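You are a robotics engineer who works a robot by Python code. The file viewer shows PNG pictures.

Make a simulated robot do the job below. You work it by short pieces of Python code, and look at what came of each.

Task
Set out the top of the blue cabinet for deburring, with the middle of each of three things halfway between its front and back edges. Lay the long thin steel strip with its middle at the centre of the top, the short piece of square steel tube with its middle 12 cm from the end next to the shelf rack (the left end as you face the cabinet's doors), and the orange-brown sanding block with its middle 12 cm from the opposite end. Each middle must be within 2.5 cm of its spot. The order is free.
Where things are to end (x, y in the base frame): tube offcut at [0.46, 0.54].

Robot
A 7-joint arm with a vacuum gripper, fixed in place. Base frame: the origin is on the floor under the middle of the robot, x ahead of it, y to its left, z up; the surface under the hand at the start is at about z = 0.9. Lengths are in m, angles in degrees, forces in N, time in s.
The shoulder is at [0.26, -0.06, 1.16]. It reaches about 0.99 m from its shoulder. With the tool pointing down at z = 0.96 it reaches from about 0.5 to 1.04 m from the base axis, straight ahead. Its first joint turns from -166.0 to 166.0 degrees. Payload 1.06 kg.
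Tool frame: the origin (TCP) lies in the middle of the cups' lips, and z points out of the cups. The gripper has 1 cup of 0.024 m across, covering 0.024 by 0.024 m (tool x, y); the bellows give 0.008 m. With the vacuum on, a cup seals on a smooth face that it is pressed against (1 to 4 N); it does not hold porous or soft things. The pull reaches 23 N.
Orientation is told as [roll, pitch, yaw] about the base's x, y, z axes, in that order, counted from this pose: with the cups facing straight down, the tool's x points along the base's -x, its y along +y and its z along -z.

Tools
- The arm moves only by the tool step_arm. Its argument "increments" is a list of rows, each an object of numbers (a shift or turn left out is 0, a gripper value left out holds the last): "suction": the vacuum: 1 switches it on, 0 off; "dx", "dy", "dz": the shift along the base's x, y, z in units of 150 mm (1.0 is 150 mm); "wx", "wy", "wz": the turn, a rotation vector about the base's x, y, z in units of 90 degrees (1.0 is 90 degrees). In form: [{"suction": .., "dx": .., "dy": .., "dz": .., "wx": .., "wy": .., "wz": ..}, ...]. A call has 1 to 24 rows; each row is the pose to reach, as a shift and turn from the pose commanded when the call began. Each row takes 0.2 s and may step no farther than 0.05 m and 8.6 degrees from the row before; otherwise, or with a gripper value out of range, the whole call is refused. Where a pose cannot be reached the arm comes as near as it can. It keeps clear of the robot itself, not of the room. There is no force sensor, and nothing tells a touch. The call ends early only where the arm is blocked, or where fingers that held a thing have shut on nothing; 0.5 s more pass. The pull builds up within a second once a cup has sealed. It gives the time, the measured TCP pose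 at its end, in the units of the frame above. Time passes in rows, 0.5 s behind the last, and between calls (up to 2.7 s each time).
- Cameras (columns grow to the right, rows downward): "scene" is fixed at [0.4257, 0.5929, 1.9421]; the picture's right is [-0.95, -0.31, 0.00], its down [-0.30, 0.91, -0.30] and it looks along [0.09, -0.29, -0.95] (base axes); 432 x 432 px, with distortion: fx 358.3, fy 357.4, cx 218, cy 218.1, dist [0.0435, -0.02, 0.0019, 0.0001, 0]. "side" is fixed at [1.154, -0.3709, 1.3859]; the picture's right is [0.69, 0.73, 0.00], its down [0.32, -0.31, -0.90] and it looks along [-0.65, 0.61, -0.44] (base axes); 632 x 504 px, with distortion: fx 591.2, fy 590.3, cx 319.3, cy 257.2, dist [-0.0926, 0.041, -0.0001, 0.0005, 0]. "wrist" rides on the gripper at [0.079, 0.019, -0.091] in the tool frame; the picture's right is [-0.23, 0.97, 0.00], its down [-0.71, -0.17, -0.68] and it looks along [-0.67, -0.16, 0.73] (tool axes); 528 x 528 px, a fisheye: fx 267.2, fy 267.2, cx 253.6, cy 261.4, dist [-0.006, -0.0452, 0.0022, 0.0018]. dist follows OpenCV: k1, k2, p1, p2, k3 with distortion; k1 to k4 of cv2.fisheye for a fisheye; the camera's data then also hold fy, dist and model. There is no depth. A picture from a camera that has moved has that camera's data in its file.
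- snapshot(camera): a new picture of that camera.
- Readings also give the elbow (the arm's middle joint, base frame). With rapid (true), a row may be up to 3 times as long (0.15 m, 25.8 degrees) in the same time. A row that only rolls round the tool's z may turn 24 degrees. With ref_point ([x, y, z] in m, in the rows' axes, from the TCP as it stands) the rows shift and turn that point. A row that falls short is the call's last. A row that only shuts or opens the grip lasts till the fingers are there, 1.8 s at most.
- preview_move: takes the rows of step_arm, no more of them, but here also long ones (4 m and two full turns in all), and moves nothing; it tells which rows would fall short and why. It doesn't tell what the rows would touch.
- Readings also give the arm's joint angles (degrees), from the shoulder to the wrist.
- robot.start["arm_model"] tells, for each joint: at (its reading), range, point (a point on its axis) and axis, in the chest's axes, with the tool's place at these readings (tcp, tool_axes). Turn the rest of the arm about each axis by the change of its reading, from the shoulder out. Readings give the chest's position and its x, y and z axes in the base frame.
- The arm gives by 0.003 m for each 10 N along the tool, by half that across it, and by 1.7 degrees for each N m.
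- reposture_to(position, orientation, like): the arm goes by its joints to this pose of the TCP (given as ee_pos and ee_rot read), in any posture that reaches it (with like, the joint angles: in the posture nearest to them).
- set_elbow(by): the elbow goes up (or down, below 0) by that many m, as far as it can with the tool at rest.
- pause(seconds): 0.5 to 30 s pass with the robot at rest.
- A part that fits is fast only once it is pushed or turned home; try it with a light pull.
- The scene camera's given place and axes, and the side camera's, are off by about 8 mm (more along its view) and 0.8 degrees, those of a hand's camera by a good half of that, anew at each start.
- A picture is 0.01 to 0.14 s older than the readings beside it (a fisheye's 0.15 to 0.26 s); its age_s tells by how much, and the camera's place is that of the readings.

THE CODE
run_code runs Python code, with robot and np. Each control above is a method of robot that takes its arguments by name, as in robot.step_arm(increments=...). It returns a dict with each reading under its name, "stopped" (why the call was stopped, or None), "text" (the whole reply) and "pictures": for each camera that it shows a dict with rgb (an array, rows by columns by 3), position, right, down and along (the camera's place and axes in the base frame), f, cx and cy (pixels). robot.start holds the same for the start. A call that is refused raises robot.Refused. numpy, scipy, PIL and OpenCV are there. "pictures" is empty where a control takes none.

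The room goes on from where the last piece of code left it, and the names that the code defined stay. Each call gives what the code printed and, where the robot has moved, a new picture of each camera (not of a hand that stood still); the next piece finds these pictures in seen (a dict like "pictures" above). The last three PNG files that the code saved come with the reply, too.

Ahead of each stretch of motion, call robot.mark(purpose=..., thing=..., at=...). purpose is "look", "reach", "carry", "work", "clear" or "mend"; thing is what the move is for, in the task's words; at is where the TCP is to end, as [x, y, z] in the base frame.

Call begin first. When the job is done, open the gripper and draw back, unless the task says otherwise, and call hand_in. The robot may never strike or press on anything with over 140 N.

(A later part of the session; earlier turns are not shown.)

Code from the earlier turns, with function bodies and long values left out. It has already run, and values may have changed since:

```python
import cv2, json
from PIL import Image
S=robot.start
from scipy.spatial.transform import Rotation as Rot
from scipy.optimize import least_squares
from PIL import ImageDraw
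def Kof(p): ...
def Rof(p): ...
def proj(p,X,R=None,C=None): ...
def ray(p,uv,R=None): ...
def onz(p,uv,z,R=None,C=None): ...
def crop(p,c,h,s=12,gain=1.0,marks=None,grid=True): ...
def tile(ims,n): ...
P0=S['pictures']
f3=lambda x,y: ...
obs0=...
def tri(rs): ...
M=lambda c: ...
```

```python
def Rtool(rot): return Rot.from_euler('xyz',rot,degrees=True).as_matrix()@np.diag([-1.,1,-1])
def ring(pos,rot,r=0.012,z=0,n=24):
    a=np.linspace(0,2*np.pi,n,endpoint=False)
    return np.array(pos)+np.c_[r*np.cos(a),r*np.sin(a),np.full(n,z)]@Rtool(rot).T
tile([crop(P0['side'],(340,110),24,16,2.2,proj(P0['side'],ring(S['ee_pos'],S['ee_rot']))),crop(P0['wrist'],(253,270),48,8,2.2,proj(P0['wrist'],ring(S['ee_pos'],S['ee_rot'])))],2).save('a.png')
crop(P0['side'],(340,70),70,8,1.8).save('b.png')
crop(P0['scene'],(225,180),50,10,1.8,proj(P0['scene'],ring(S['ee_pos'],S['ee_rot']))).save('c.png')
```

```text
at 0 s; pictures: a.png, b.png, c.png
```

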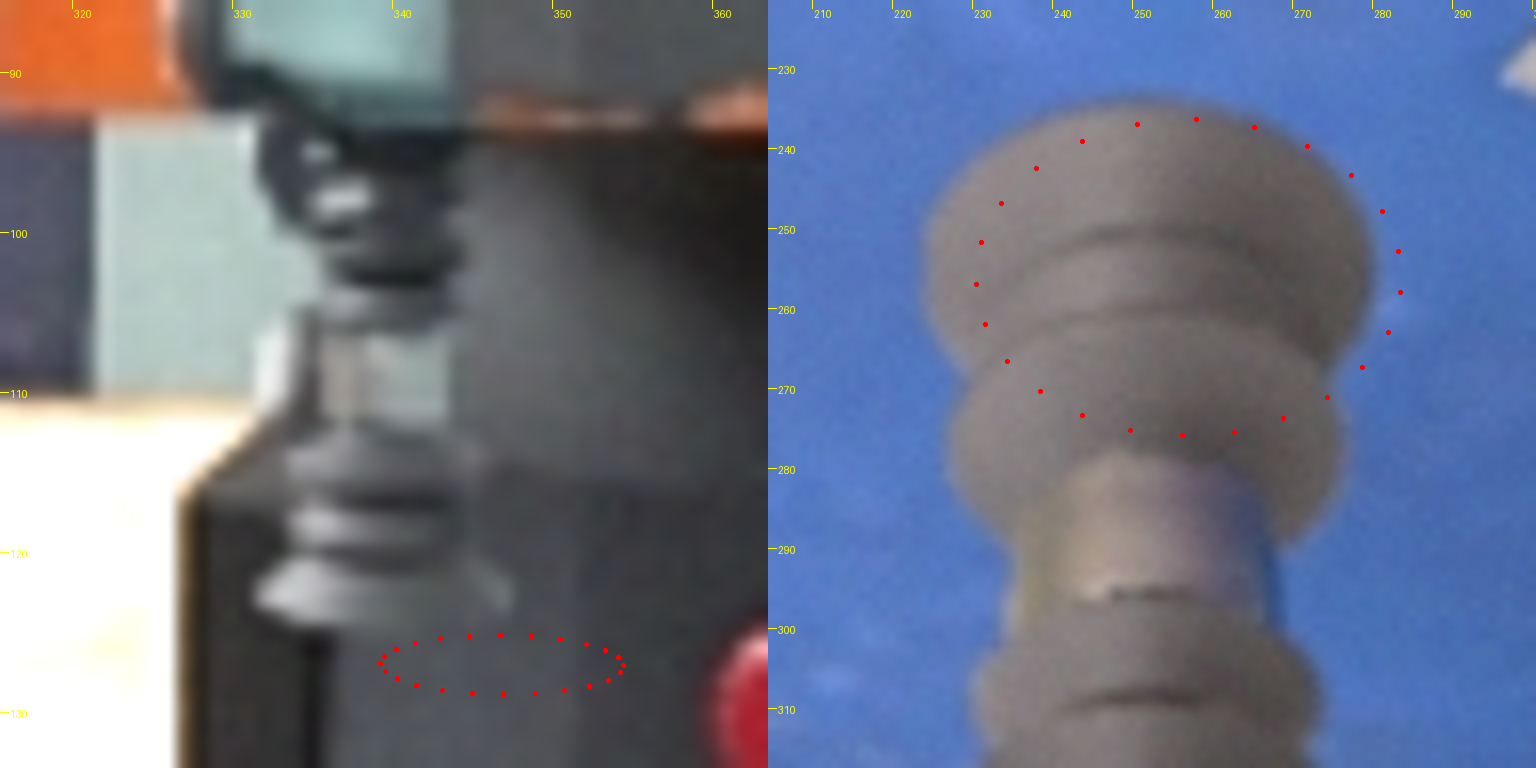

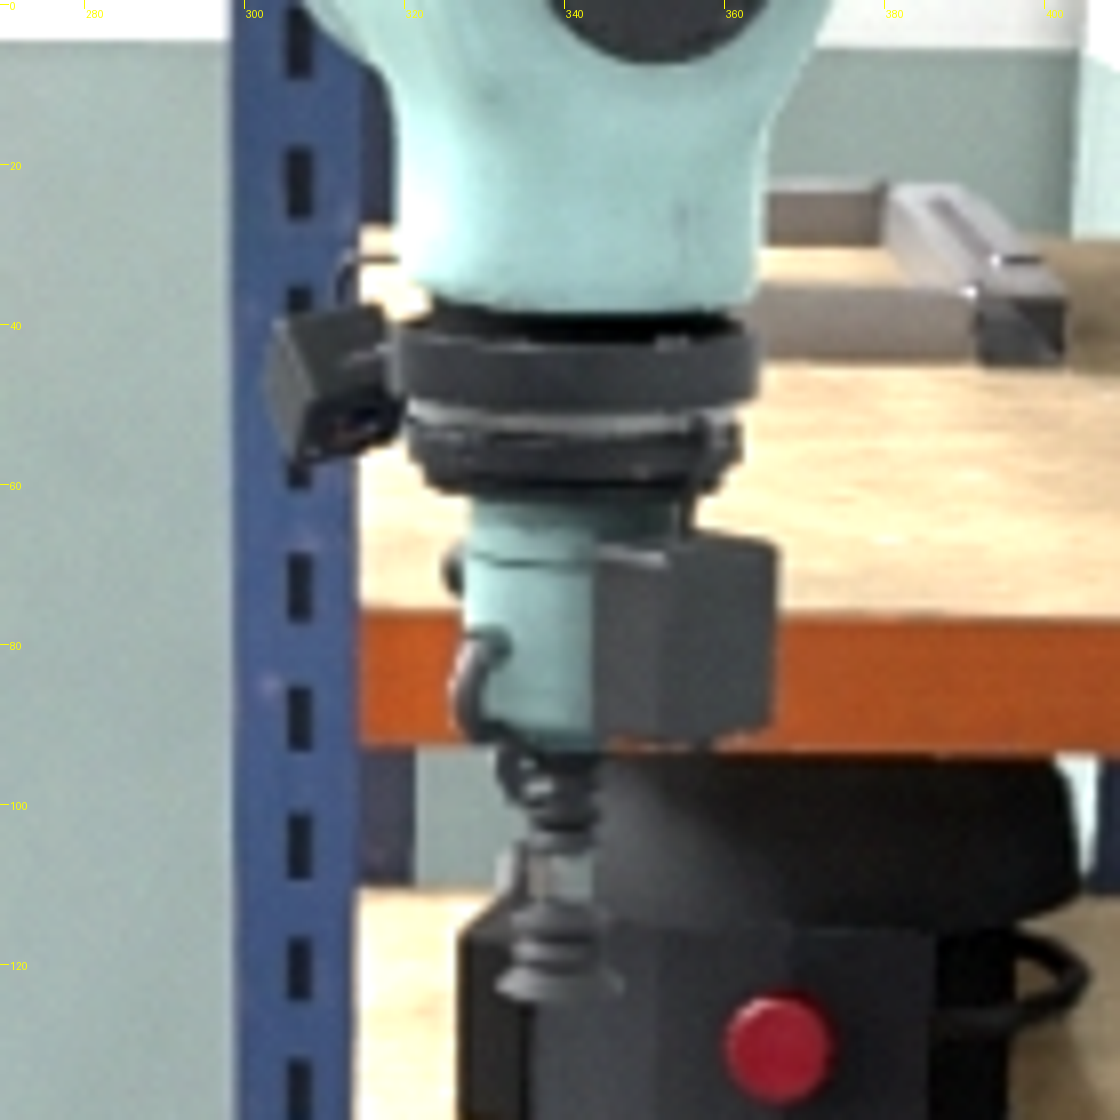

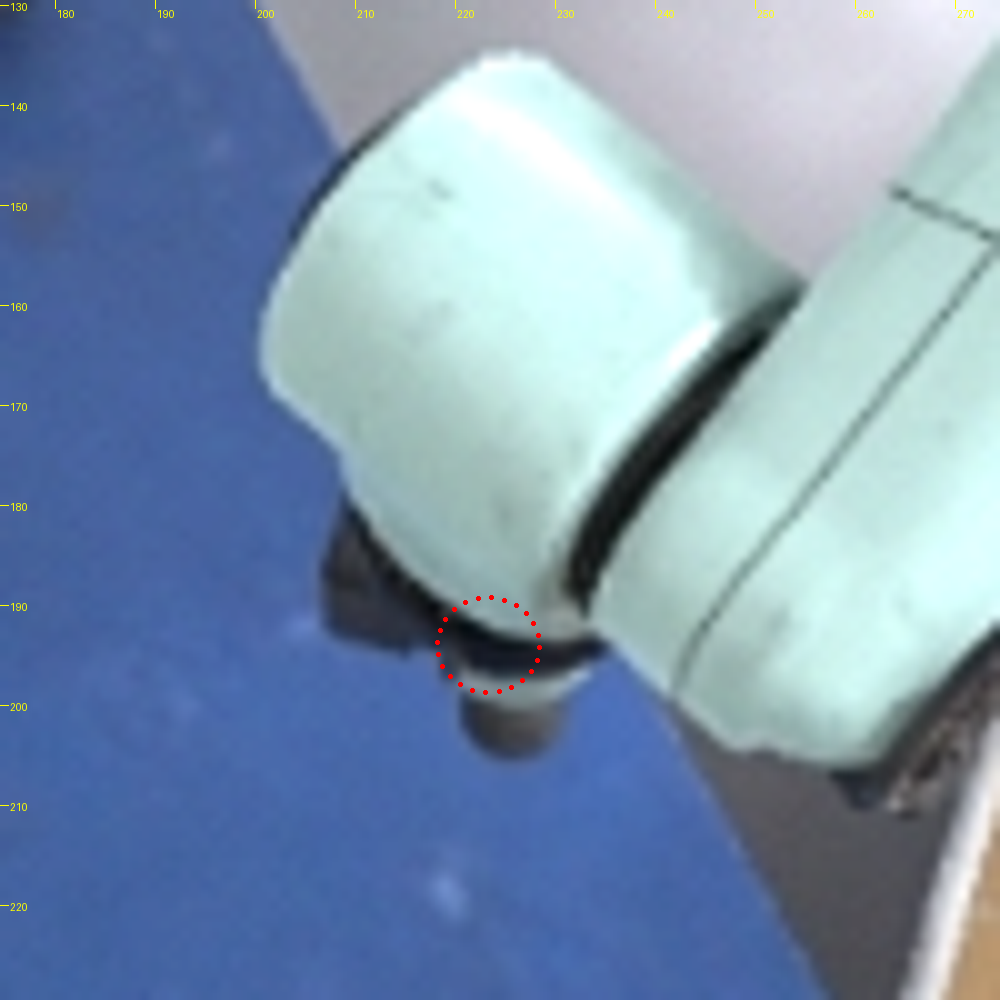

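```python
# refined picks
obs0['cFR']['scene']=(191.2,114.0); obs0['cFL']['scene']=(306.2,315.8); obs0['cBL']['scene']=(161.2,396.2); obs0['cBR']['scene']=(65.8,168.0)
obs0['cFL']['side']=(295.6,199.8); obs0['cFR']['side']=(259.3,436.8); obs0['cBL']['side']=(493.2,202.6)
obs0['sLF']['side']=(409.6,223.6); obs0['sLB']['side']=(418.8,223.6); obs0['sRF']['side']=(431.8,298.4);obs0['sRB']['side']=(443.6,298.5)
obs0['sRF']['scene']=(163.9,220.4);obs0['sLF']['scene']=(207.7,310.3);obs0['sRF']['wrist']=(295.8,231.2)
obs0['bLF']['side']=(316.4,206.6);obs0['bLB']['side']=(369.2,207.2);obs0['bRF']['side']=(315.6,218.3)
obs0['bRF']['scene']=(261.6,266.6);obs0['bRB']['scene']=(227.5,283.8);obs0['bLF']['scene']=(272.2,286.2)
obs0['tLF']['side']=(318.2,395.2); obs0['cFR']['wrist']=(115.4,284.3)
def box(par,name):
    # par: cx,cy,ang,L(along cabinet),W(across),z
    cx,cy,a,L,W,z=par
    u=np.array([np.cos(a),np.sin(a)]); v=np.array([-np.sin(a),np.cos(a)])  # u -> right end, v -> back
    su=1 if 'R' in name else -1; sv=1 if 'B' in name else -1
    return np.r_[np.array([cx,cy])+su*L/2*u+sv*W/2*v,z]
Rt0=Rtool(S['ee_rot'])
def campose(p,c,x,Rt=None):
    i={'scene':0,'side':6,'wrist':12}[c]
    R=Rof(p); 
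    return Rot.from_rotvec(x[i:i+3]).as_matrix()@R, np.array(p['position'])+x[i+3:i+6]@R
def pj(p,c,X,x=None):
    x=XC if x is None else x
    R,C=campose(p,c,x); return proj(p,X,R,C)
def oz(p,c,uv,z,x=None):
    x=XC if x is None else x
    R,C=campose(p,c,x); return onz(p,uv,z,R,C)
idx={'c':18,'s':24,'b':30,'t':36}
a0=-np.pi/4
x0=np.r_[np.zeros(18),[.62,.365,a0,.75,.45,.9],[.585,.44,a0,.3,.018,.903],[.38,.44,a0,.06,.11,.927],[.783,.028,a0,.03,.06,.927]]
tcpobs=[(P0['side'],'side',S['ee_pos'],(339.5,123.0),.5),(P0['scene'],'scene',S['ee_pos'],(225.8,200.6),.5),(P0['wrist'],'wrist',S['ee_pos'],(252.1,255.5),2.)]
ptobs=[(P0[c],c,k,uv,.5) for k,o in obs0.items() for c,uv in o.items()]
def res(x):
    r=[]
    for p,c,k,uv,s in ptobs:
        r+=list((pj(p,c,box(x[idx[k[0]]:idx[k[0]]+6],k[1:]),x)[0]-uv)/s)
    for p,c,X,uv,s in tcpobs: r+=list((pj(p,c,np.array(X),x)[0]-uv)/s)
    for i,m in ((0,1),(6,1),(12,.55)):
        r+=list(x[i:i+3]/np.radians(.6*m)); r+=list(x[i+3:i+6]/(np.array([.006,.006,.010])*m))
    return np.array(r)
sol=least_squares(res,x0,x_scale=.01);XC=sol.x
sd=np.sqrt(np.diag(np.linalg.inv(sol.jac.T@sol.jac)))
print(sol.cost,len(sol.fun))
for i in range(0,42,6): print(XC[i:i+6],sd[i:i+6])
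print(np.round(sol.fun,1))
c=XC[18:24];U=np.array([np.cos(c[2]),np.sin(c[2])]);V=np.array([-U[1],U[0]])
print('tube tgt',c[:2]-U*(c[3]/2-.12),'block tgt',c[:2]+U*(c[3]/2-.12))
print(proj(P0['wrist'],S['ee_pos']))
```

```text
21.08408997012048 112
[-0.012   0.0031 -0.0067 -0.0037 -0.0052 -0.0083] [0.0037 0.0037 0.0039 0.0036 0.0035 0.0067]
[ 0.0033 -0.0109  0.0022  0.0022  0.0018  0.0067] [0.0022 0.0035 0.003  0.0035 0.0025 0.0074]
[ 0.0035 -0.0036  0.0021  0.0018  0.0003  0.003 ] [0.0028 0.0033 0.0033 0.0009 0.0009 0.0016]
[ 0.638   0.3581 -0.7833  0.7461  0.4479  0.9005] [0.0016 0.0015 0.0039 0.0058 0.0035 0.0024]
[ 0.5967  0.4363 -0.7851  0.2999  0.0191  0.9057] [0.0014 0.0016 0.0042 0.0024 0.0006 0.0022]
[ 0.3917  0.435  -0.7774  0.0614  0.1092  0.9295] [0.0016 0.0016 0.0069 0.001  0.001  0.0021]
[ 0.7949  0.021  -0.7876  0.0293  0.0607  0.93  ] [0.0026 0.0026 0.0104 0.0008 0.0007 0.0021]
[-0.2  0.3  0.8 -0.1 -0.4 -0.8 -0.   1.  -1.9  0.9  0.5 -0.6 -0.6 -0.1 -0.2  0.5  0.4  0.2  0.5  0.1 -0.2 -0.1  1.6  0.4 -0.5 -1.   0.1  0.  -1.1
 -0.5  0.2 -0.2  0.1 -0.3 -0.1 -1.1 -0.5  0.2  0.4  0.  -0.4  0.6 -0.6 -0.1  0.3  0.1  0.4 -1.1  0.3  1.  -0.7 -0.7 -0.6  1.8 -0.1 -0.9 -0.3  0.4
 -0.6  0.2  0.3  0.4  0.  -1.2 -1.  -0.3 -0.8 -0.4  0.4  0.5 -0.1 -0.4  0.  -0.4  0.1  0.3  1.1  0.2  0.   0.6  1.1 -0.2  1.3 -0.5 -0.   0.3  0.8
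  0.   0.1  0.1  0.   0.1 -0.   0.2 -1.1  0.3 -0.6 -0.6 -0.9 -0.8  0.3 -1.   0.2  0.4  0.3  0.7  0.6 -0.6  0.4  0.6  0.1  0.5]
tube tgt [0.4587 0.5367] block tgt [0.8173 0.1796]
[[257.1068 257.5478]]
at 0 s; pictures: none, as the robot has not moved
```

```python
cmd=np.array(S['ee_pos'],float); LOG=[]
def rows_for(pts,suc=None):
    out=[]
    for i,p in enumerate(pts):
        d=(np.array(p)-cmd)/.15
        r={'dx':float(d[0]),'dy':float(d[1]),'dz':float(d[2])}
        s=suc[i] if isinstance(suc,(list,tuple)) else suc
        if s is not None: r['suction']=s
        out.append(r)
    return out
def go(pts,suc=None):
    global cmd
    r=robot.step_arm(increments=rows_for(pts,suc))
    cmd=np.array(pts[-1],float); LOG.append(r)
    print(r['text']); print('stopped',r['stopped'],'cmd',cmd,'meas-cmd',np.array(r['ee_pos'])-cmd)
    return r
def bez(ctrl,n=400):
    from math import comb
    ctrl=np.array(ctrl,float);k=len(ctrl)-1;t=np.linspace(0,1,n)[:,None]
    return sum(comb(k,i)*t**i*(1-t)**(k-i)*ctrl[i] for i in range(k+1))
def timed(curve,n,ramp=.35):
    s=np.r_[0,np.cumsum(np.linalg.norm(np.diff(curve,axis=0),axis=1))]
    t=np.linspace(0,1,2001); v=np.minimum(1,np.minimum(t,1-t)/ramp); v=np.sin(v*np.pi/2)
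    q=np.cumsum(v);q/=q[-1]
    ss=np.interp(np.arange(1,n+1)/n,t,q)*s[-1]
    pts=np.c_[[np.interp(ss,s,curve[:,i]) for i in range(3)]].T
    st=np.linalg.norm(np.diff(np.r_[curve[:1],pts],axis=0),axis=1).max()
    assert st<.0495,st
    return pts
tgt=np.array([.5967,.4363,.935])
pts=timed(bez([cmd,[*tgt[:2],1.06],tgt]),10)
print(robot.preview_move(increments=rows_for(pts))['text'])
robot.mark(purpose='reach',thing='long thin steel strip',at=[.5967,.4363,.905])
r1=go(pts,0)
print(r1.keys(),r1['pictures'].keys())
```

```text
every row is in reach
time_s: 3.1
ee_pos: [0.5955, 0.4316, 0.9352]
ee_rot: [0.0, 0.0, 0.0]
joint angles: [-61.2, 48.6, 1.7, 94.3, -2.1, 37.2, 63.9]
elbow: [0.42, 0.2352, 1.4026]
joints allow a turn about the tool's z of: [150.0, -280.0]
chest position: [0.261, -0.0005, 1.1588]
chest axes: [[1.0, 0.0, -0.001], [0.0, 1.0, -0.0008], [0.001, 0.0008, 1.0]]
stopped None cmd [0.5967 0.4363 0.935 ] meas-cmd [-0.0012 -0.0047  0.0002]
dict_keys(['stopped', 'text', 'time_s', 'ee_pos', 'ee_rot', 'joint angles', 'elbow', "joints allow a turn about the tool's z of", 'chest position', 'chest axes', 'pictures']) dict_keys([])
at 3 s; pictures: scene, wrist, side
```

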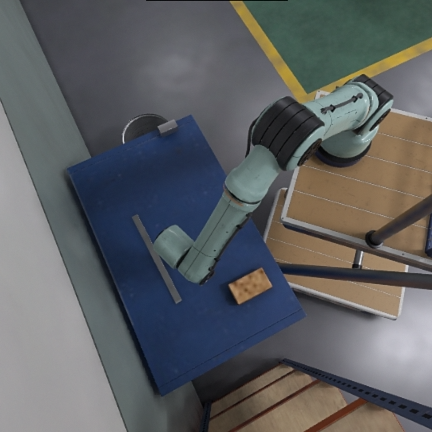

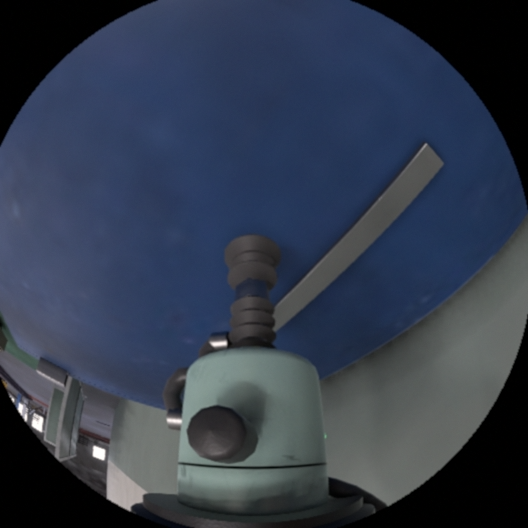

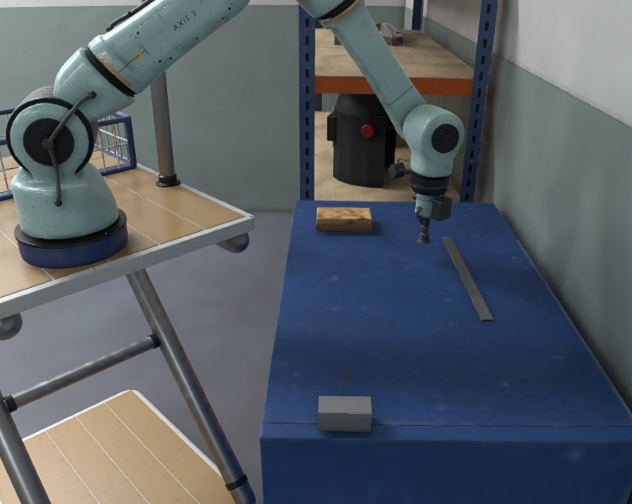

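```python
P1=dict(seen)
def snap(c):
    r=robot.snapshot(camera=c); return r
rr=snap('side'); print(rr['text'])
print(np.abs(rr['pictures']['side']['rgb'].astype(float)-P1['side']['rgb']).mean(axis=2)[230:330,430:500].max())
tile([crop(P1['scene'],(135,217),16,14,1.5),crop(P1['scene'],(178,301),16,14,1.5),crop(P1['side'],(447,238),16,14,1.5),crop(P1['side'],(487,319),16,14,1.5),crop(P1['wrist'],(434,154),16,14,1.5),crop(P1['side'],(424,236),16,14,2,pj(P1['side'],'side',ring(r1['ee_pos'],r1['ee_rot'])))],3).save('a.png')
Image.fromarray(rr['pictures']['side']['rgb']).resize((1264,1008),Image.BICUBIC).save('b.png')
```

```text
taken
4.333333333333333
at 3 s; pictures: a.png, b.png
```

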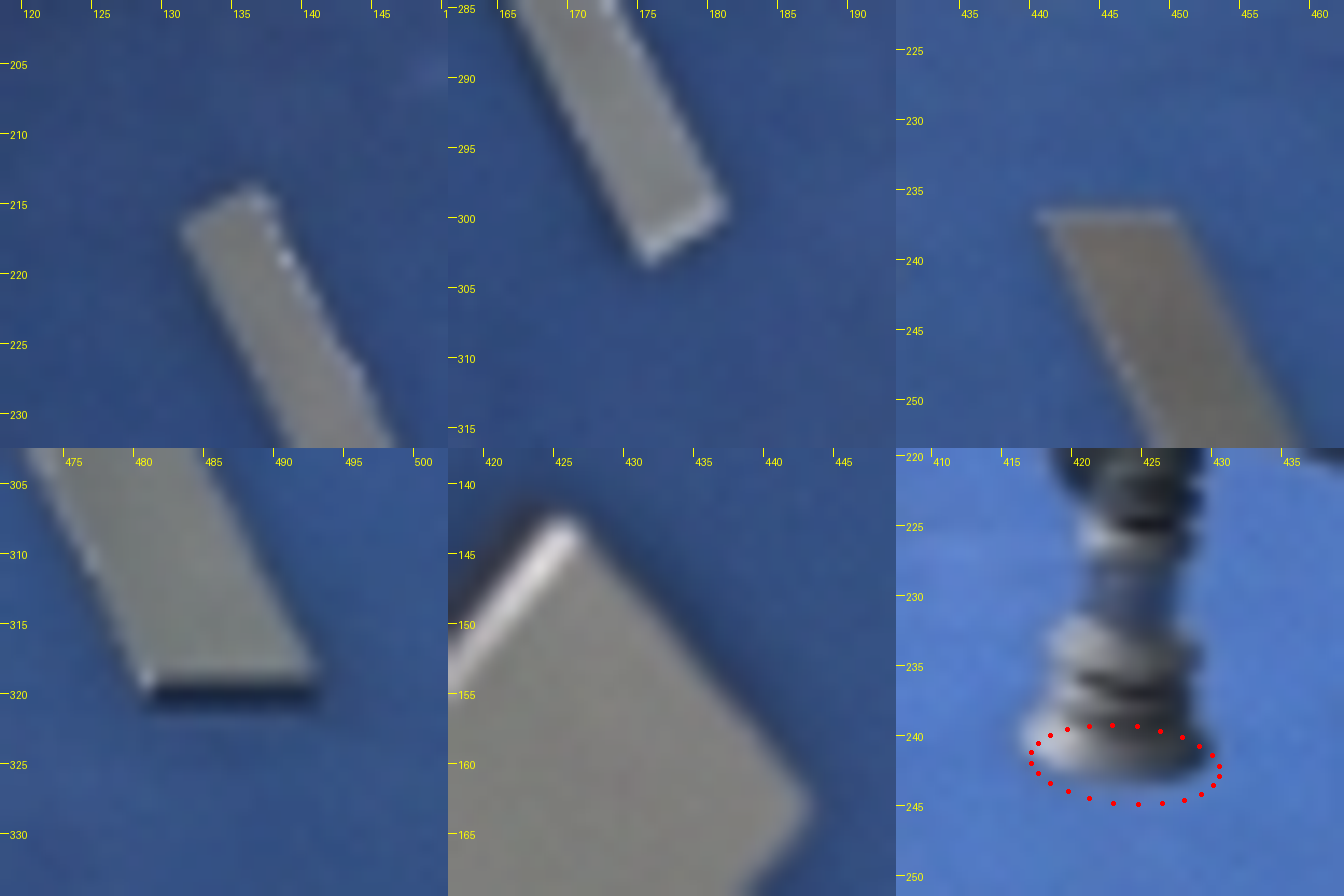

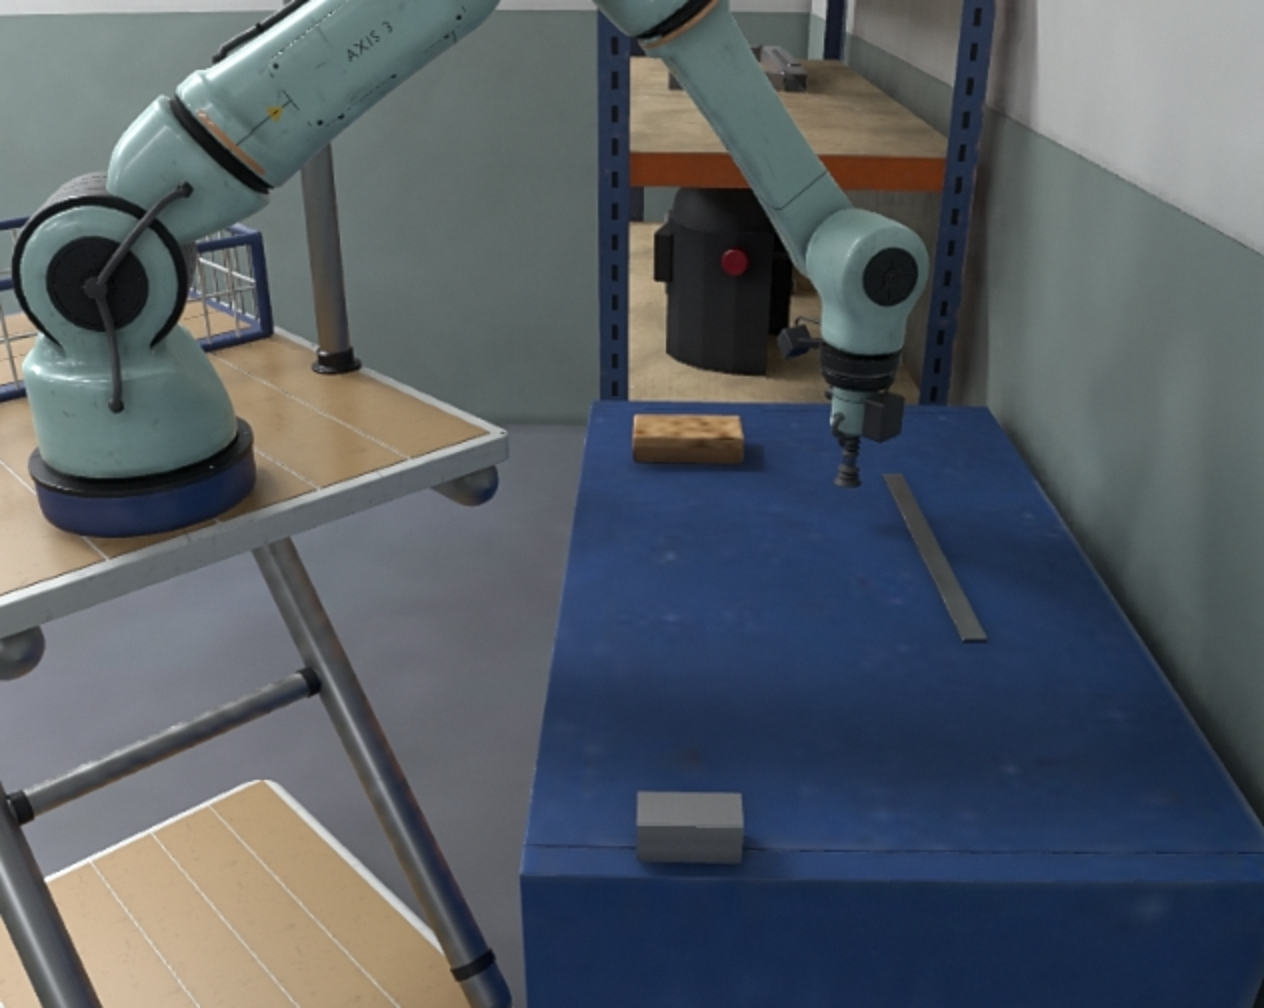

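```python
for P in (P0,P1):
    w=P['wrist']; print(w['position'],w['right'],w['down'],w['along'], w['position']-np.array([-.079,.019,.091]))
print(P1['wrist']['position']-P0['wrist']['position'], cmd-S['ee_pos'])
AM=S['arm_model']
def fk(q):
    T=np.eye(4)
    for j in range(7):
        R=Rot.from_rotvec(np.array(AM['axis'][j])/np.linalg.norm(AM['axis'][j])*np.radians(q[j]-AM['at'][j])).as_matrix()
        p=np.array(AM['point'][j]);M_=np.eye(4);M_[:3,:3]=R;M_[:3,3]=p-R@p;T=T@M_
    return (T@np.r_[AM['tcp'],1])[:3]
print(fk(r1['joint angles'])-fk(AM['at']))
obs1={'qRF':{'scene':(137.2,213.4),'side':(480.3,319.1)},'qRB':{'scene':(131.0,216.3),'side':(493.3,318.9)},
'qLF':{'scene':(181.8,299.8),'side':(440.5,236.4),'wrist':(425.6,142.0)},'qLB':{'scene':(175.6,303.4),'side':(450.6,236.4),'wrist':(443.9,162.9)}}
for k,o in obs1.items():
    rs=[]
    for c,uv in o.items():
        R,C=campose(P1[c],c,XC); rs.append((C,ray(P1[c],uv,R)[0]))
    X,e=tri(rs);print(k,X,np.array(e))
```

```text
[0.4311 0.3141 1.2452] [ 0.2356  0.9719 -0.0003] [ 0.7088 -0.1716  0.6842] [ 0.6649 -0.1614 -0.7293] [0.5101 0.2951 1.1542]
[0.5165 0.4518 1.0271] [ 0.2339  0.9723 -0.0009] [ 0.7091 -0.1699  0.6843] [ 0.6651 -0.1607 -0.7292] [0.5955 0.4328 0.9361]
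[ 0.0854  0.1377 -0.2181] [ 0.0864  0.1398 -0.2212]
[ 0.084   0.1362 -0.2192]
qRF [0.7833 0.3274 0.9053] [0.0001 0.0001]
qRB [0.7973 0.3419 0.9057] [0.0003 0.0003]
qLF [0.5644 0.5314 0.9063] [0.001  0.0015 0.0021]
qLB [0.5776 0.5462 0.9062] [0.0008 0.0014 0.0019]
at 3 s; pictures: none, as the robot has not moved
```

```python
WR={k:(np.array(P0['wrist'][k])+np.array(P1['wrist'][k]))/2 for k in('right','down','along')}
def fixP(P,pos):
    Q={c:dict(p) for c,p in P.items()}
    if 'wrist' in Q:
        Q['wrist'].update(WR); Q['wrist']['position']=np.array(pos)+np.array([-.079,.019,.091])
    return Q
c0=np.array(S['ee_pos']);c1=cmd.copy()
Q0=fixP(P0,c0);Q1=fixP(P1,c1)
idx['q']=42
ptobs=[(Q0[c],c,k,uv,.5) for k,o in obs0.items() for c,uv in o.items()]+[(Q1[c],c,k,uv,.5 if c!='wrist' else .8) for k,o in obs1.items() for c,uv in o.items()]
tcpobs=[(Q0['side'],'side',c0,(339.5,123.0),.5),(Q0['scene'],'scene',c0,(225.8,200.6),.5),(Q0['wrist'],'wrist',c0,(252.1,255.5),1.5),(Q1['side'],'side',c1,(423.3,240.7),.6)]
x0=np.r_[XC[:42],[.68,.437,-.75,.3,.019,.905]]
sol=least_squares(res,x0,x_scale=.01);XC=sol.x
sd=np.sqrt(np.diag(np.linalg.inv(sol.jac.T@sol.jac)))
print(sol.cost,len(sol.fun))
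for i in range(0,48,6): print(XC[i:i+6],sd[i:i+6])
def ortho(p,c,cen,z,hu,hv,ang,ppm=4000):
    u=np.array([np.cos(ang),np.sin(ang)]);v=np.array([-u[1],u[0]])
    a=np.arange(-hu,hu,1/ppm);b=np.arange(hv,-hv,-1/ppm)
    A,B=np.meshgrid(a,b)
    X=np.c_[np.array(cen[:2])+A.reshape(-1,1)*u+B.reshape(-1,1)*v,np.full(A.size,z)]
    uv=pj(p,c,X).astype(np.float32)
    return cv2.remap(p['rgb'],uv[:,0].reshape(A.shape),uv[:,1].reshape(A.shape),cv2.INTER_CUBIC),a,b
q=XC[42:48];ims=[]
for c in('scene','side','wrist'):
    o,a,b=ortho(Q1[c],c,q,q[5],.17,.03,q[2])
    for lo,hi in((-.14,-.1),(-.08,-.04),(-.04,-.01),(.1,.14)):
        pr=o[:,(a>lo)&(a<hi),0].astype(float).mean(1); th=(np.median(pr[np.abs(b)<.005])+np.median(pr[np.abs(b)>.015]))/2
        w=b[pr>th]; print(c,lo,round(w.max(),4),round(w.min(),4),round(w.max()-w.min(),4))
    ims.append(Image.fromarray(o))
tile(ims,1).save('a.png')
```

```text
30.001778872324312 134
[-0.0099  0.0067 -0.0091 -0.0017 -0.0066 -0.0163] [0.0035 0.0035 0.0034 0.0036 0.0034 0.0049]
[ 0.0045 -0.014   0.0057  0.0003  0.003  -0.0036] [0.0019 0.0031 0.0026 0.0032 0.0021 0.0043]
[ 0.0069 -0.006  -0.0024  0.0001 -0.0014  0.0045] [0.0023 0.0028 0.003  0.0007 0.0007 0.0014]
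[ 0.6413  0.3596 -0.7846  0.7537  0.4526  0.8981] [0.0011 0.0013 0.0035 0.0038 0.0023 0.0014]
[ 0.5994  0.4383 -0.7856  0.3026  0.0193  0.9037] [0.0009 0.0013 0.004  0.0017 0.0006 0.0012]
[ 0.3924  0.437  -0.778   0.0621  0.1102  0.9271] [0.0013 0.0013 0.0067 0.0009 0.0008 0.0013]
[ 0.7988  0.0191 -0.7875  0.0296  0.0613  0.9277] [0.002  0.0017 0.0103 0.0007 0.0006 0.0012]
[ 0.6842  0.439  -0.7507  0.3027  0.0198  0.9041] [0.0009 0.0013 0.0042 0.0018 0.0006 0.0012]
scene -0.14 0.0092 -0.0103 0.0195
scene -0.08 0.009 -0.0103 0.0193
scene -0.04 0.0095 -0.0298 0.0393
scene 0.1 0.0097 -0.0095 0.0193
side -0.14 0.0085 -0.0113 0.0198
side -0.08 0.0085 -0.011 0.0195
side -0.04 0.0087 -0.011 0.0198
side 0.1 0.0095 -0.01 0.0195
wrist -0.14 0.0102 -0.0093 0.0195
wrist -0.08 0.0102 -0.0095 0.0198
wrist -0.04 0.0105 -0.0093 0.0198
wrist 0.1 0.0095 -0.0195 0.029
at 3 s; pictures: a.png
```

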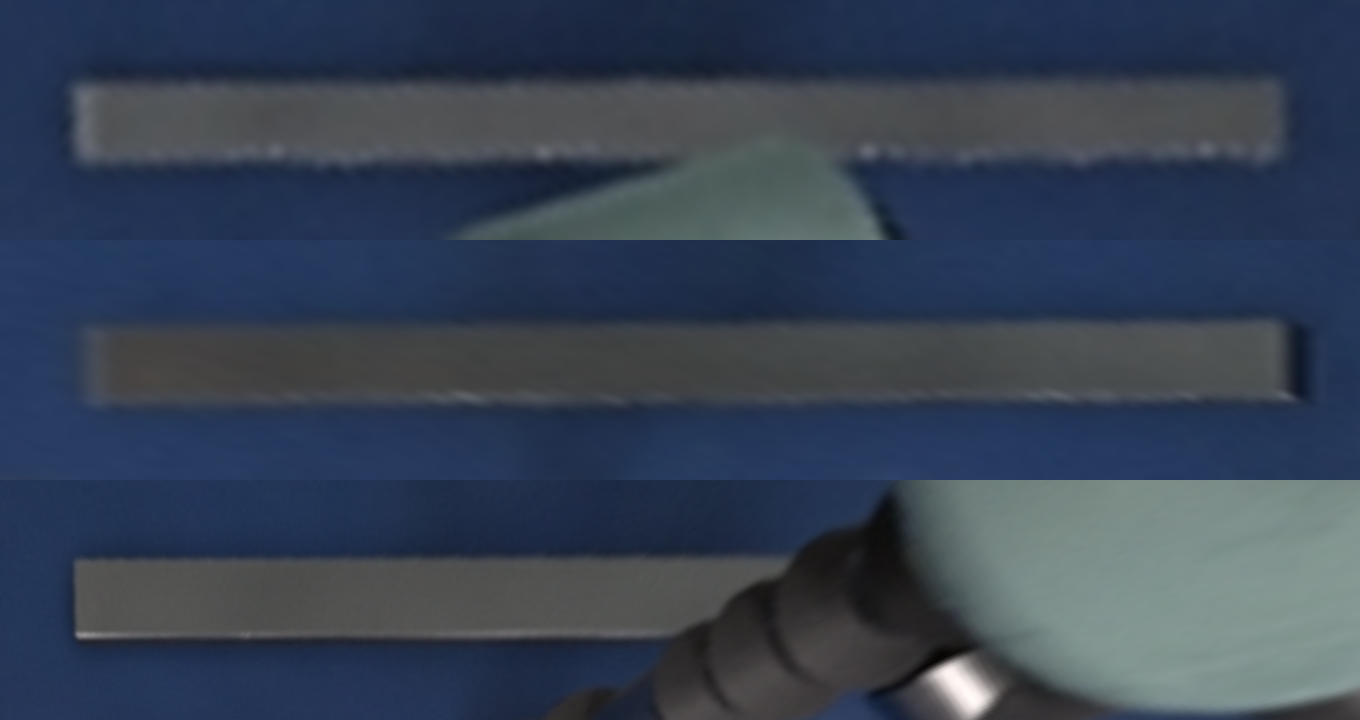

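```python
res_base=res
def res(x):
    return np.r_[res_base(x),(x[27]-.3)/.0015,(x[45]-x[27])/.0002,(x[47]-x[29])/.0002,(x[23]-.9)/.002]
sol=least_squares(res,XC,x_scale=.01);XC=sol.x
for i in range(18,48,6): print(XC[i:i+6])
q=XC[42:48]
tgt=np.array([q[0],q[1],.913])
robot.mark(purpose='reach',thing='long thin steel strip',at=[float(q[0]),float(q[1]),.903])
r2=go(timed(bez([cmd,[*tgt[:2],.94],tgt]),6),0)
c2=cmd.copy()
```

```text
[ 0.641   0.3591 -0.785   0.7504  0.4507  0.8991]
[ 0.5994  0.4375 -0.7859  0.3011  0.0192  0.9048]
[ 0.3933  0.4363 -0.7784  0.0618  0.1097  0.928 ]
[ 0.7977  0.0201 -0.788   0.0294  0.0611  0.9285]
[ 0.6837  0.4384 -0.7507  0.3011  0.0197  0.9048]
time_s: 4.7
ee_pos: [0.6838, 0.4371, 0.9138]
ee_rot: [0.0, 0.0, 0.0]
joint angles: [-53.4, 56.6, 3.4, 80.6, -4.1, 43.0, 58.3]
elbow: [0.4771, 0.2342, 1.3552]
joints allow a turn about the tool's z of: [140.0, -270.0]
chest position: [0.2612, -0.0005, 1.1588]
chest axes: [[1.0, 0.0, -0.0011], [0.0, 1.0, -0.0008], [0.0011, 0.0008, 1.0]]
stopped None cmd [0.6837 0.4384 0.913 ] meas-cmd [ 0.0001 -0.0013  0.0008]
at 5 s; pictures: scene, wrist, side
```

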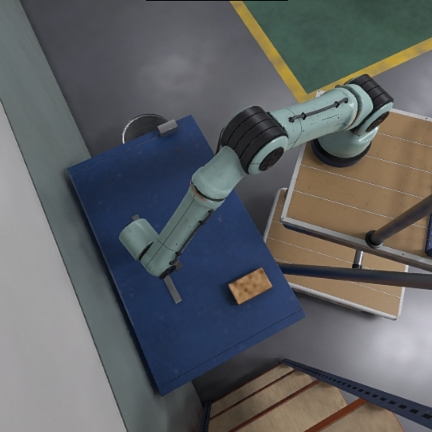

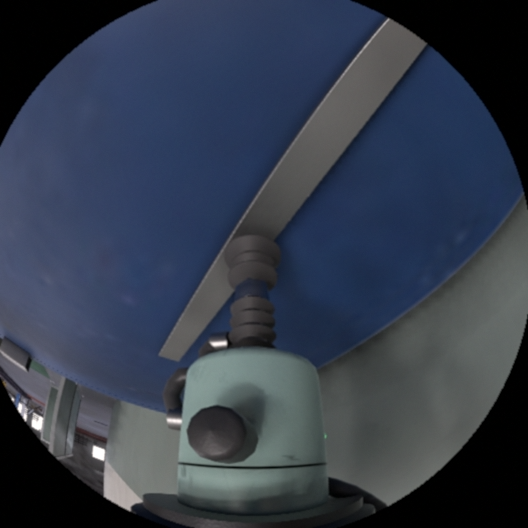

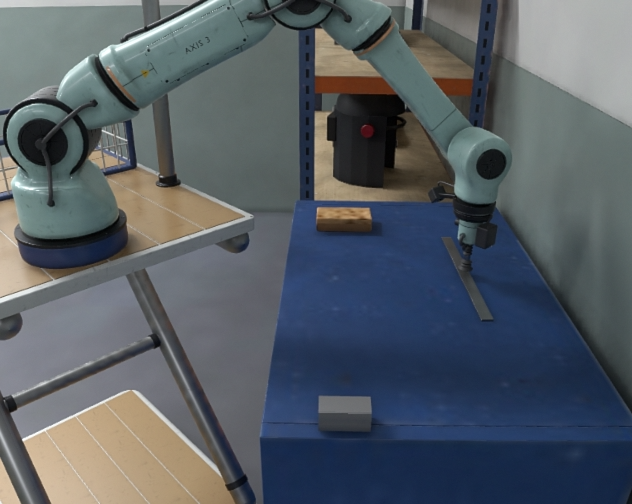

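```python
P2=dict(seen);Q2=fixP(P2,c2)
print(P2['wrist']['position']-np.array([-.079,.019,.091])-c2)
def outline(par,n=12):
    C=[box(par,k) for k in('RF','RB','LB','LF','RF')]
    return np.concatenate([np.linspace(C[i],C[i+1],n,endpoint=False) for i in range(4)])
o,a,b=ortho(Q2['wrist'],'wrist',q,q[5],.17,.03,q[2])
for lo,hi in((-.11,-.08),(-.08,-.05),(-.05,-.02),(.1,.14)):
    pr=o[:,(a>lo)&(a<hi),0].astype(float).mean(1); th=(np.median(pr[np.abs(b)<.005])+np.median(pr[np.abs(b)>.015]))/2
    w=b[(pr>th)&(np.abs(b)<.015)]; print(lo,round(w.max(),4),round(w.min(),4),round(w.max()-w.min(),4))
Image.fromarray(o).save('a.png')
tile([crop(Q2['side'],(467,262),24,14,2,np.r_[pj(Q2['side'],'side',ring(c2,[0,0,0]))]),crop(Q2['wrist'],(253,250),56,6,1.6,np.r_[pj(Q2['wrist'],'wrist',ring(c2,[0,0,0])),pj(Q2['wrist'],'wrist',outline(q,60))]),crop(Q2['wrist'],(171,355),24,14,1.6,pj(Q2['wrist'],'wrist',outline(q,30)))],2).save('b.png')
```

```text
[ 0.0009 -0.0032 -0.0008]
-0.11 0.007 -0.0113 0.0183
-0.08 0.007 -0.0113 0.0183
-0.05 0.007 -0.0113 0.0183
0.1 0.0075 -0.011 0.0185
at 5 s; pictures: a.png, b.png
```

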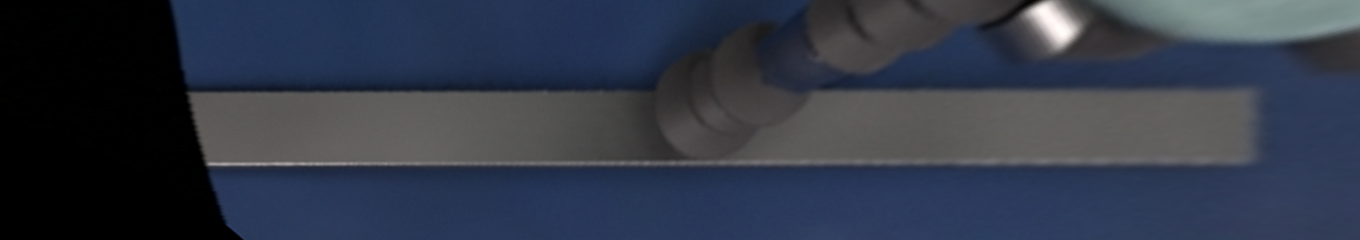

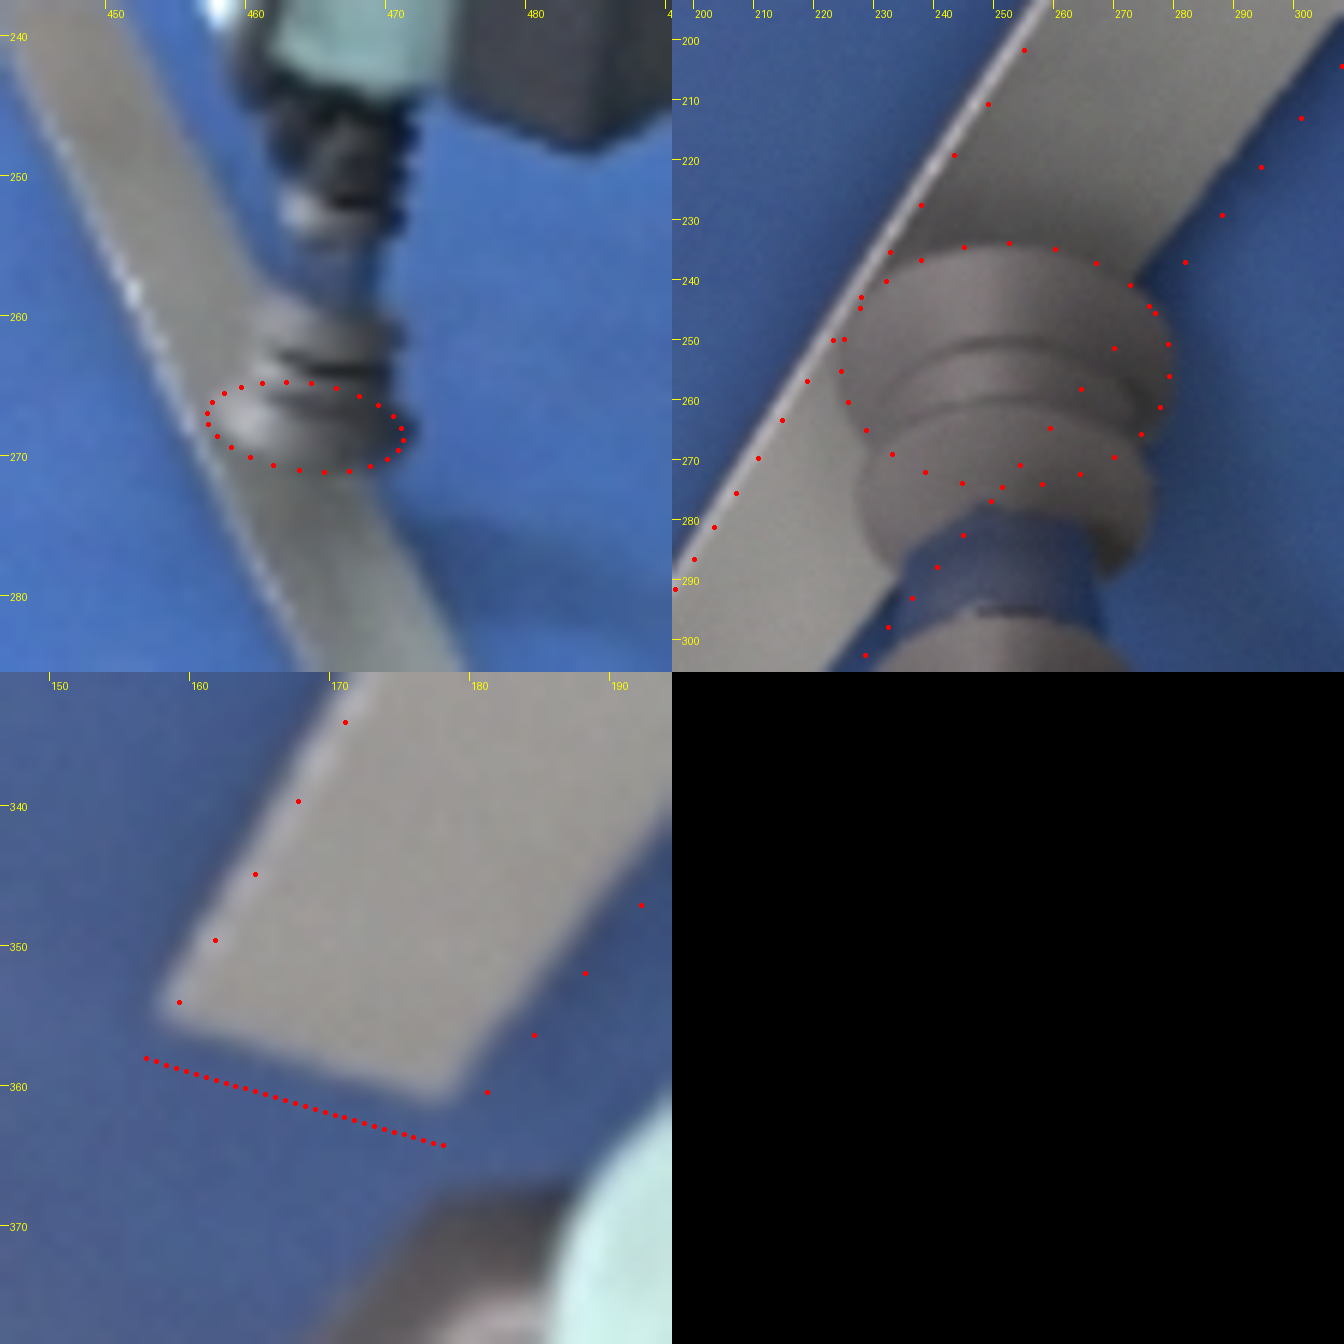

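```python
from scipy.ndimage import map_coordinates, gaussian_filter1d
def edgepts(p,c,o,k1,k2,ts,w=7,x=None,sig=.7,ming=4):
    x=XC if x is None else x
    par=x[idx[o]:idx[o]+6];A=box(par,k1);B=box(par,k2);cen=np.r_[par[:2],par[5]]
    im=p['rgb'].astype(float); F=im[...,0]*1.0+im[...,1]*.5
    out=[]
    for t in ts:
        X=A+(B-A)*t;uv=pj(p,c,X,x)[0];tv=pj(p,c,X+(B-A)*1e-3,x)[0]-uv;tv/=np.linalg.norm(tv);n=np.array([-tv[1],tv[0]])
        if not(8<uv[0]<im.shape[1]-8 and 8<uv[1]<im.shape[0]-8): continue
        if c=='wrist' and np.hypot(uv[0]-p['cx'],uv[1]-p['cy'])>255: continue
        s=np.arange(-w,w+.01,.1)
        pr=np.mean([map_coordinates(F,[uv[1]+s*n[1]+k*tv[1],uv[0]+s*n[0]+k*tv[0]],order=3) for k in(-1.5,0,1.5)],0)
        g=gaussian_filter1d(pr,5,order=1)*10
        inn=np.sign((pj(p,c,X+(cen-(A+B)/2)*.01,x)[0]-uv)@n)*(1 if o!='c' else -1)
        g=g*inn;i=g.argmax()
        if g[i]>ming and 3<i<len(s)-4: out.append(uv+s[i]*n)
    return (p,c,o,k1,k2,np.array(out),sig)
edobs=[]
for k1,k2 in(('LF','RF'),('LB','RB')):
    edobs.append(edgepts(Q2['wrist'],'wrist','q',k1,k2,np.r_[np.linspace(.16,.44,6),np.linspace(.8,.96,3)]))
    edobs.append(edgepts(Q1['wrist'],'wrist','q',k1,k2,np.linspace(.04,.42,6),w=4))
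    edobs.append(edgepts(Q0['wrist'],'wrist','s',k1,k2,np.linspace(.05,.95,6),w=3))
edobs.append(edgepts(Q0['wrist'],'wrist','c','LF','RF',np.linspace(.3,.95,8),w=4))
ptobs+=[(Q2['wrist'],'wrist','qRF',(157.3,355.0),.5),(Q2['wrist'],'wrist','qRB',(178.7,361.5),.5)]
tcpobs+=[(Q2['side'],'side',c2,(464.6,267.6),.6)]
def edres(x):
    r=[]
    for p,c,o,k1,k2,uv,s in edobs:
        if len(uv)==0: continue
        par=x[idx[o]:idx[o]+6];A=box(par,k1);B=box(par,k2);R,C=campose(p,c,x)
        n=np.cross(A-C,B-C);n/=np.linalg.norm(n)
        r+=list(ray(p,uv,R)@n*p['f']/s)
    return np.array(r)
def res(x):
    return np.r_[res_base(x),edres(x),(x[27]-.3)/.002,(x[45]-x[27])/.0002,(x[46]-x[28])/.0001,(x[47]-x[29])/.0002,(x[23]-.9)/.004]
sol=least_squares(res,XC,x_scale=.01,loss='soft_l1',f_scale=2);XC=sol.x
sd=np.sqrt(np.diag(np.linalg.inv(sol.jac.T@sol.jac)))
print(sol.cost,len(sol.fun))
for i in range(0,48,6): print(XC[i:i+6],sd[i:i+6])
print(np.round(edres(XC),1))
for p,c,X,uv,s in tcpobs: print(c,pj(p,c,X)[0]-uv)
```

```text
90.72778896814869 195
[-0.0111  0.0033 -0.0184 -0.0048 -0.006  -0.0056] [0.0037 0.0038 0.0037 0.0038 0.0036 0.0028]
[ 0.0074 -0.0226  0.0004 -0.0088 -0.0013  0.0045] [0.002  0.0036 0.0025 0.0037 0.002  0.0024]
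[ 0.0033  0.0056 -0.0056  0.0018 -0.0005  0.0073] [0.0022 0.0025 0.0032 0.0007 0.0007 0.0009]
[ 0.6405  0.3568 -0.7961  0.7456  0.4473  0.8995] [0.001  0.0011 0.0037 0.0021 0.0013 0.001 ]
[ 0.5998  0.4348 -0.7946  0.2979  0.0187  0.9047] [0.0008 0.0008 0.0044 0.0009 0.0002 0.0007]
[ 0.3952  0.4358 -0.7898  0.0616  0.1091  0.9282] [0.0009 0.0012 0.0075 0.0009 0.0007 0.001 ]
[ 0.7929  0.0185 -0.797   0.0293  0.0608  0.9295] [0.0016 0.0014 0.0107 0.0008 0.0005 0.0009]
[ 0.6833  0.4376 -0.7597  0.2978  0.0187  0.9046] [0.0007 0.0007 0.0039 0.0009 0.0002 0.0007]
[ 0.2  0.2  0.   0.1  0.3  0.4  0.   0.   0.1 -0.8 -0.9 -1.1 -0.8 -0.6 -0.6  1.2  1.   1.1  0.9  0.8  0.8  1.2  1.2  1.3  1.3  1.1  1.1  0.5  0.3
  0.2 -1.8 -1.8 -1.9 -1.7 -1.9 -2.  -0.2 -0.3 -0.1 -0.2 -0.   0.2 -1.  -1.1 -0.8  0.2  0.9  0.8  0.1  0.6]
side [-0.1681 -0.1783]
scene [ 0.3743 -0.0513]
wrist [-0.9165 -0.7839]
side [1.4308 0.1287]
side [0.4703 0.0585]
at 5 s; pictures: none, as the robot has not moved
```

```python
poses=[c0,c1,c2]
for i,Q in enumerate((Q0,Q1,Q2)):
    for c in Q: Q[c]['pi']=i
NB=48
def campose(p,c,x,Rt=None):
    i={'scene':0,'side':6,'wrist':12}[c]
    if '_R' not in p: p['_R']=Rof(p)
    R=p['_R']
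    R2,C=Rot.from_rotvec(x[i:i+3]).as_matrix()@R, np.array(p['position'])+x[i+3:i+6]@R
    if c=='wrist' and 'pi' in p and len(x)>=NB+6*p['pi']+6:
        e=x[NB+6*p['pi']:NB+6*p['pi']+6];E=Rot.from_rotvec(e[3:]).as_matrix();t=poses[p['pi']]
        R2=R2@E.T;C=t+e[:3]+E@(C-t)
    return R2,C
def res(x):
    r=[]
    for p,c,k,uv,s in ptobs:
        r+=list((pj(p,c,box(x[idx[k[0]]:idx[k[0]]+6],k[1:]),x)[0]-uv)/s)
    for p,c,X,uv,s in tcpobs: r+=list((pj(p,c,np.array(X)+x[NB+6*p['pi']:NB+6*p['pi']+3],x)[0]-uv)/s)
    for i,m in ((0,1),(6,1),(12,.55)):
        r+=list(x[i:i+3]/np.radians(.6*m)); r+=list(x[i+3:i+6]/(np.array([.006,.006,.010])*m))
    r+=list((x[NB:].reshape(-1,6)/np.array([.0012]*3+[.002]*3)).ravel())
    return np.r_[r,edres(x),(x[27]-.3)/.002,(x[45]-x[27])/.0002,(x[46]-x[28])/.0001,(x[47]-x[29])/.0002,(x[23]-.9)/.004]
def solve():
    global XC
    x0=np.r_[XC,np.zeros(NB+6*len(poses)-len(XC))]
    sol=least_squares(res,x0,x_scale=.01,loss='soft_l1',f_scale=2);XC=sol.x
    sd=np.sqrt(np.diag(np.linalg.inv(sol.jac.T@sol.jac)))
    print(sol.cost,len(sol.fun))
    for i in range(0,len(XC),6): print(XC[i:i+6],sd[i:i+6])
solve()
print(np.round(edres(XC),1))
for p,c,X,uv,s in tcpobs: print(c,pj(p,c,X+XC[NB+6*p['pi']:NB+6*p['pi']+3])[0]-uv)
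print('strip rel TCP',np.r_[XC[42:44],XC[47]]-c2-XC[60:63])
```

```text
30.613633079450267 213
[-0.0101  0.0037 -0.0085 -0.0044 -0.0055 -0.0126] [0.0037 0.0037 0.0038 0.0038 0.0038 0.0043]
[ 0.0038 -0.0126  0.0026  0.0021  0.0027  0.0021] [0.0019 0.0035 0.0028 0.0037 0.0021 0.0042]
[ 0.0011 -0.0036  0.0006  0.0005 -0.0004  0.0042] [0.0028 0.0034 0.0034 0.0007 0.0007 0.0011]
[ 0.6397  0.3602 -0.7856  0.7503  0.4499  0.8984] [0.0013 0.0013 0.0038 0.0032 0.002  0.0013]
[ 0.5981  0.4387 -0.786   0.3014  0.0194  0.9036] [0.0011 0.0012 0.0042 0.0013 0.0002 0.0011]
[ 0.392   0.4375 -0.7787  0.062   0.11    0.9276] [0.0014 0.0014 0.0073 0.0009 0.0008 0.0012]
[ 0.7968  0.0211 -0.788   0.0294  0.061   0.928 ] [0.002  0.002  0.0107 0.0008 0.0006 0.0012]
[ 0.6824  0.4389 -0.7492  0.3014  0.0194  0.9036] [0.0011 0.0011 0.0041 0.0013 0.0002 0.0011]
[ 0.0007  0.0011 -0.0002  0.0004 -0.0006  0.0002] [0.001  0.001  0.001  0.0019 0.0019 0.0017]
[-0.0015 -0.0011 -0.0008 -0.0007  0.0002  0.0002] [0.001  0.001  0.0009 0.002  0.0019 0.0018]
[ 0.0003  0.      0.0011  0.0005  0.0002 -0.0001] [0.001  0.001  0.0009 0.002  0.002  0.0017]
[-0.4 -0.4 -0.5 -0.3 -0.1  0.1  0.   0.   0.1  0.1  0.1  0.   0.3  0.5  0.5  0.8  0.5  0.6  0.3  0.2  0.3  0.2  0.2  0.4  0.5  0.3  0.5  0.4  0.3
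  0.2 -0.5 -0.3 -0.4 -0.2 -0.4 -0.5 -0.2 -0.4 -0.2 -0.3 -0.1  0.  -0.8 -0.9 -0.7  0.2  0.9  0.7  0.   0.5]
side [-0.1174 -0.0596]
scene [ 0.0246 -0.0629]
wrist [-0.2132 -0.2921]
side [0.2405 0.5532]
side [ 0.3179 -0.3463]
strip rel TCP [-0.0016  0.0004 -0.0105]
at 5 s; pictures: none, as the robot has not moved
```

```python
g=np.array([.6821,.4388,.8958])
robot.mark(purpose='reach',thing='long thin steel strip',at=[float(v) for v in g])
r3=go([[g[0],g[1],z] for z in(.908,.9025,.898,.8958)],[0,1,1,1])
c3=cmd.copy()
```

```text
time_s: 5.8
ee_pos: [0.682, 0.4376, 0.8985]
ee_rot: [0.1, 0.0, 0.0]
joint angles: [-53.7, 58.2, 3.3, 80.1, -4.1, 41.9, 58.5]
elbow: [0.4777, 0.2444, 1.3448]
joints allow a turn about the tool's z of: [140.0, -270.0]
chest position: [0.261, -0.0007, 1.1588]
chest axes: [[1.0, 0.0, -0.001], [0.0, 1.0, -0.0007], [0.001, 0.0007, 1.0]]
stopped None cmd [0.6821 0.4388 0.8958] meas-cmd [-0.0001 -0.0012  0.0027]
at 6 s; pictures: scene, wrist, side
```

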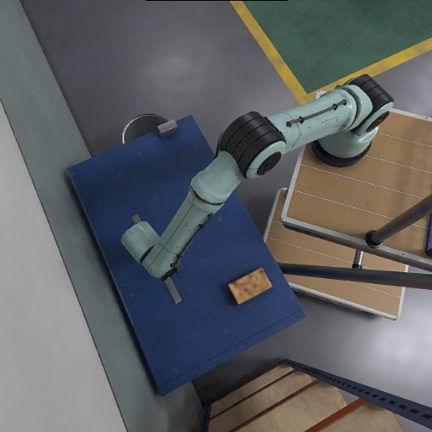

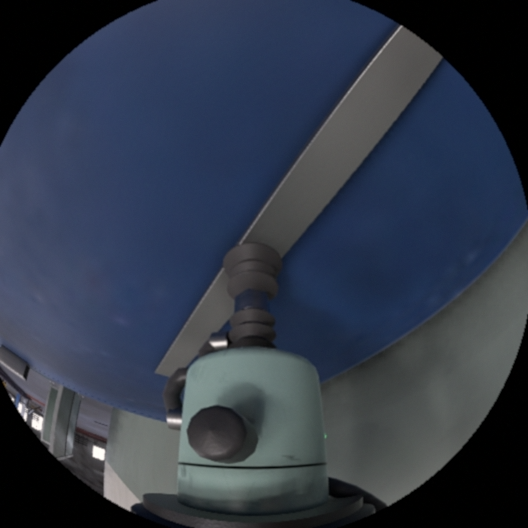

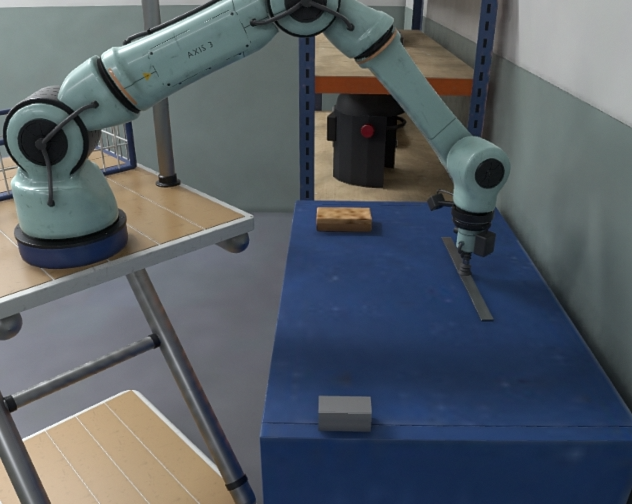

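```python
P3=dict(seen);Q3=fixP(P3,c3)
print(P3['wrist']['position']-np.array([-.079,.019,.091])-c3)
q=XC[42:48]
tile([crop(Q2['wrist'],(253,285),72,5,1.6),crop(Q3['wrist'],(253,285),72,5,1.6,np.r_[pj(Q3['wrist'],'wrist',ring(c3+[0,0,.0067],[0,0,0])),pj(Q3['wrist'],'wrist',outline(q,60))]),crop(Q2['side'],(467,262),24,14,2),crop(Q3['side'],(467,262),24,14,2)],2).save('b.png')
```

```text
[ 0.0002 -0.0021  0.0026]
at 6 s; pictures: b.png
```

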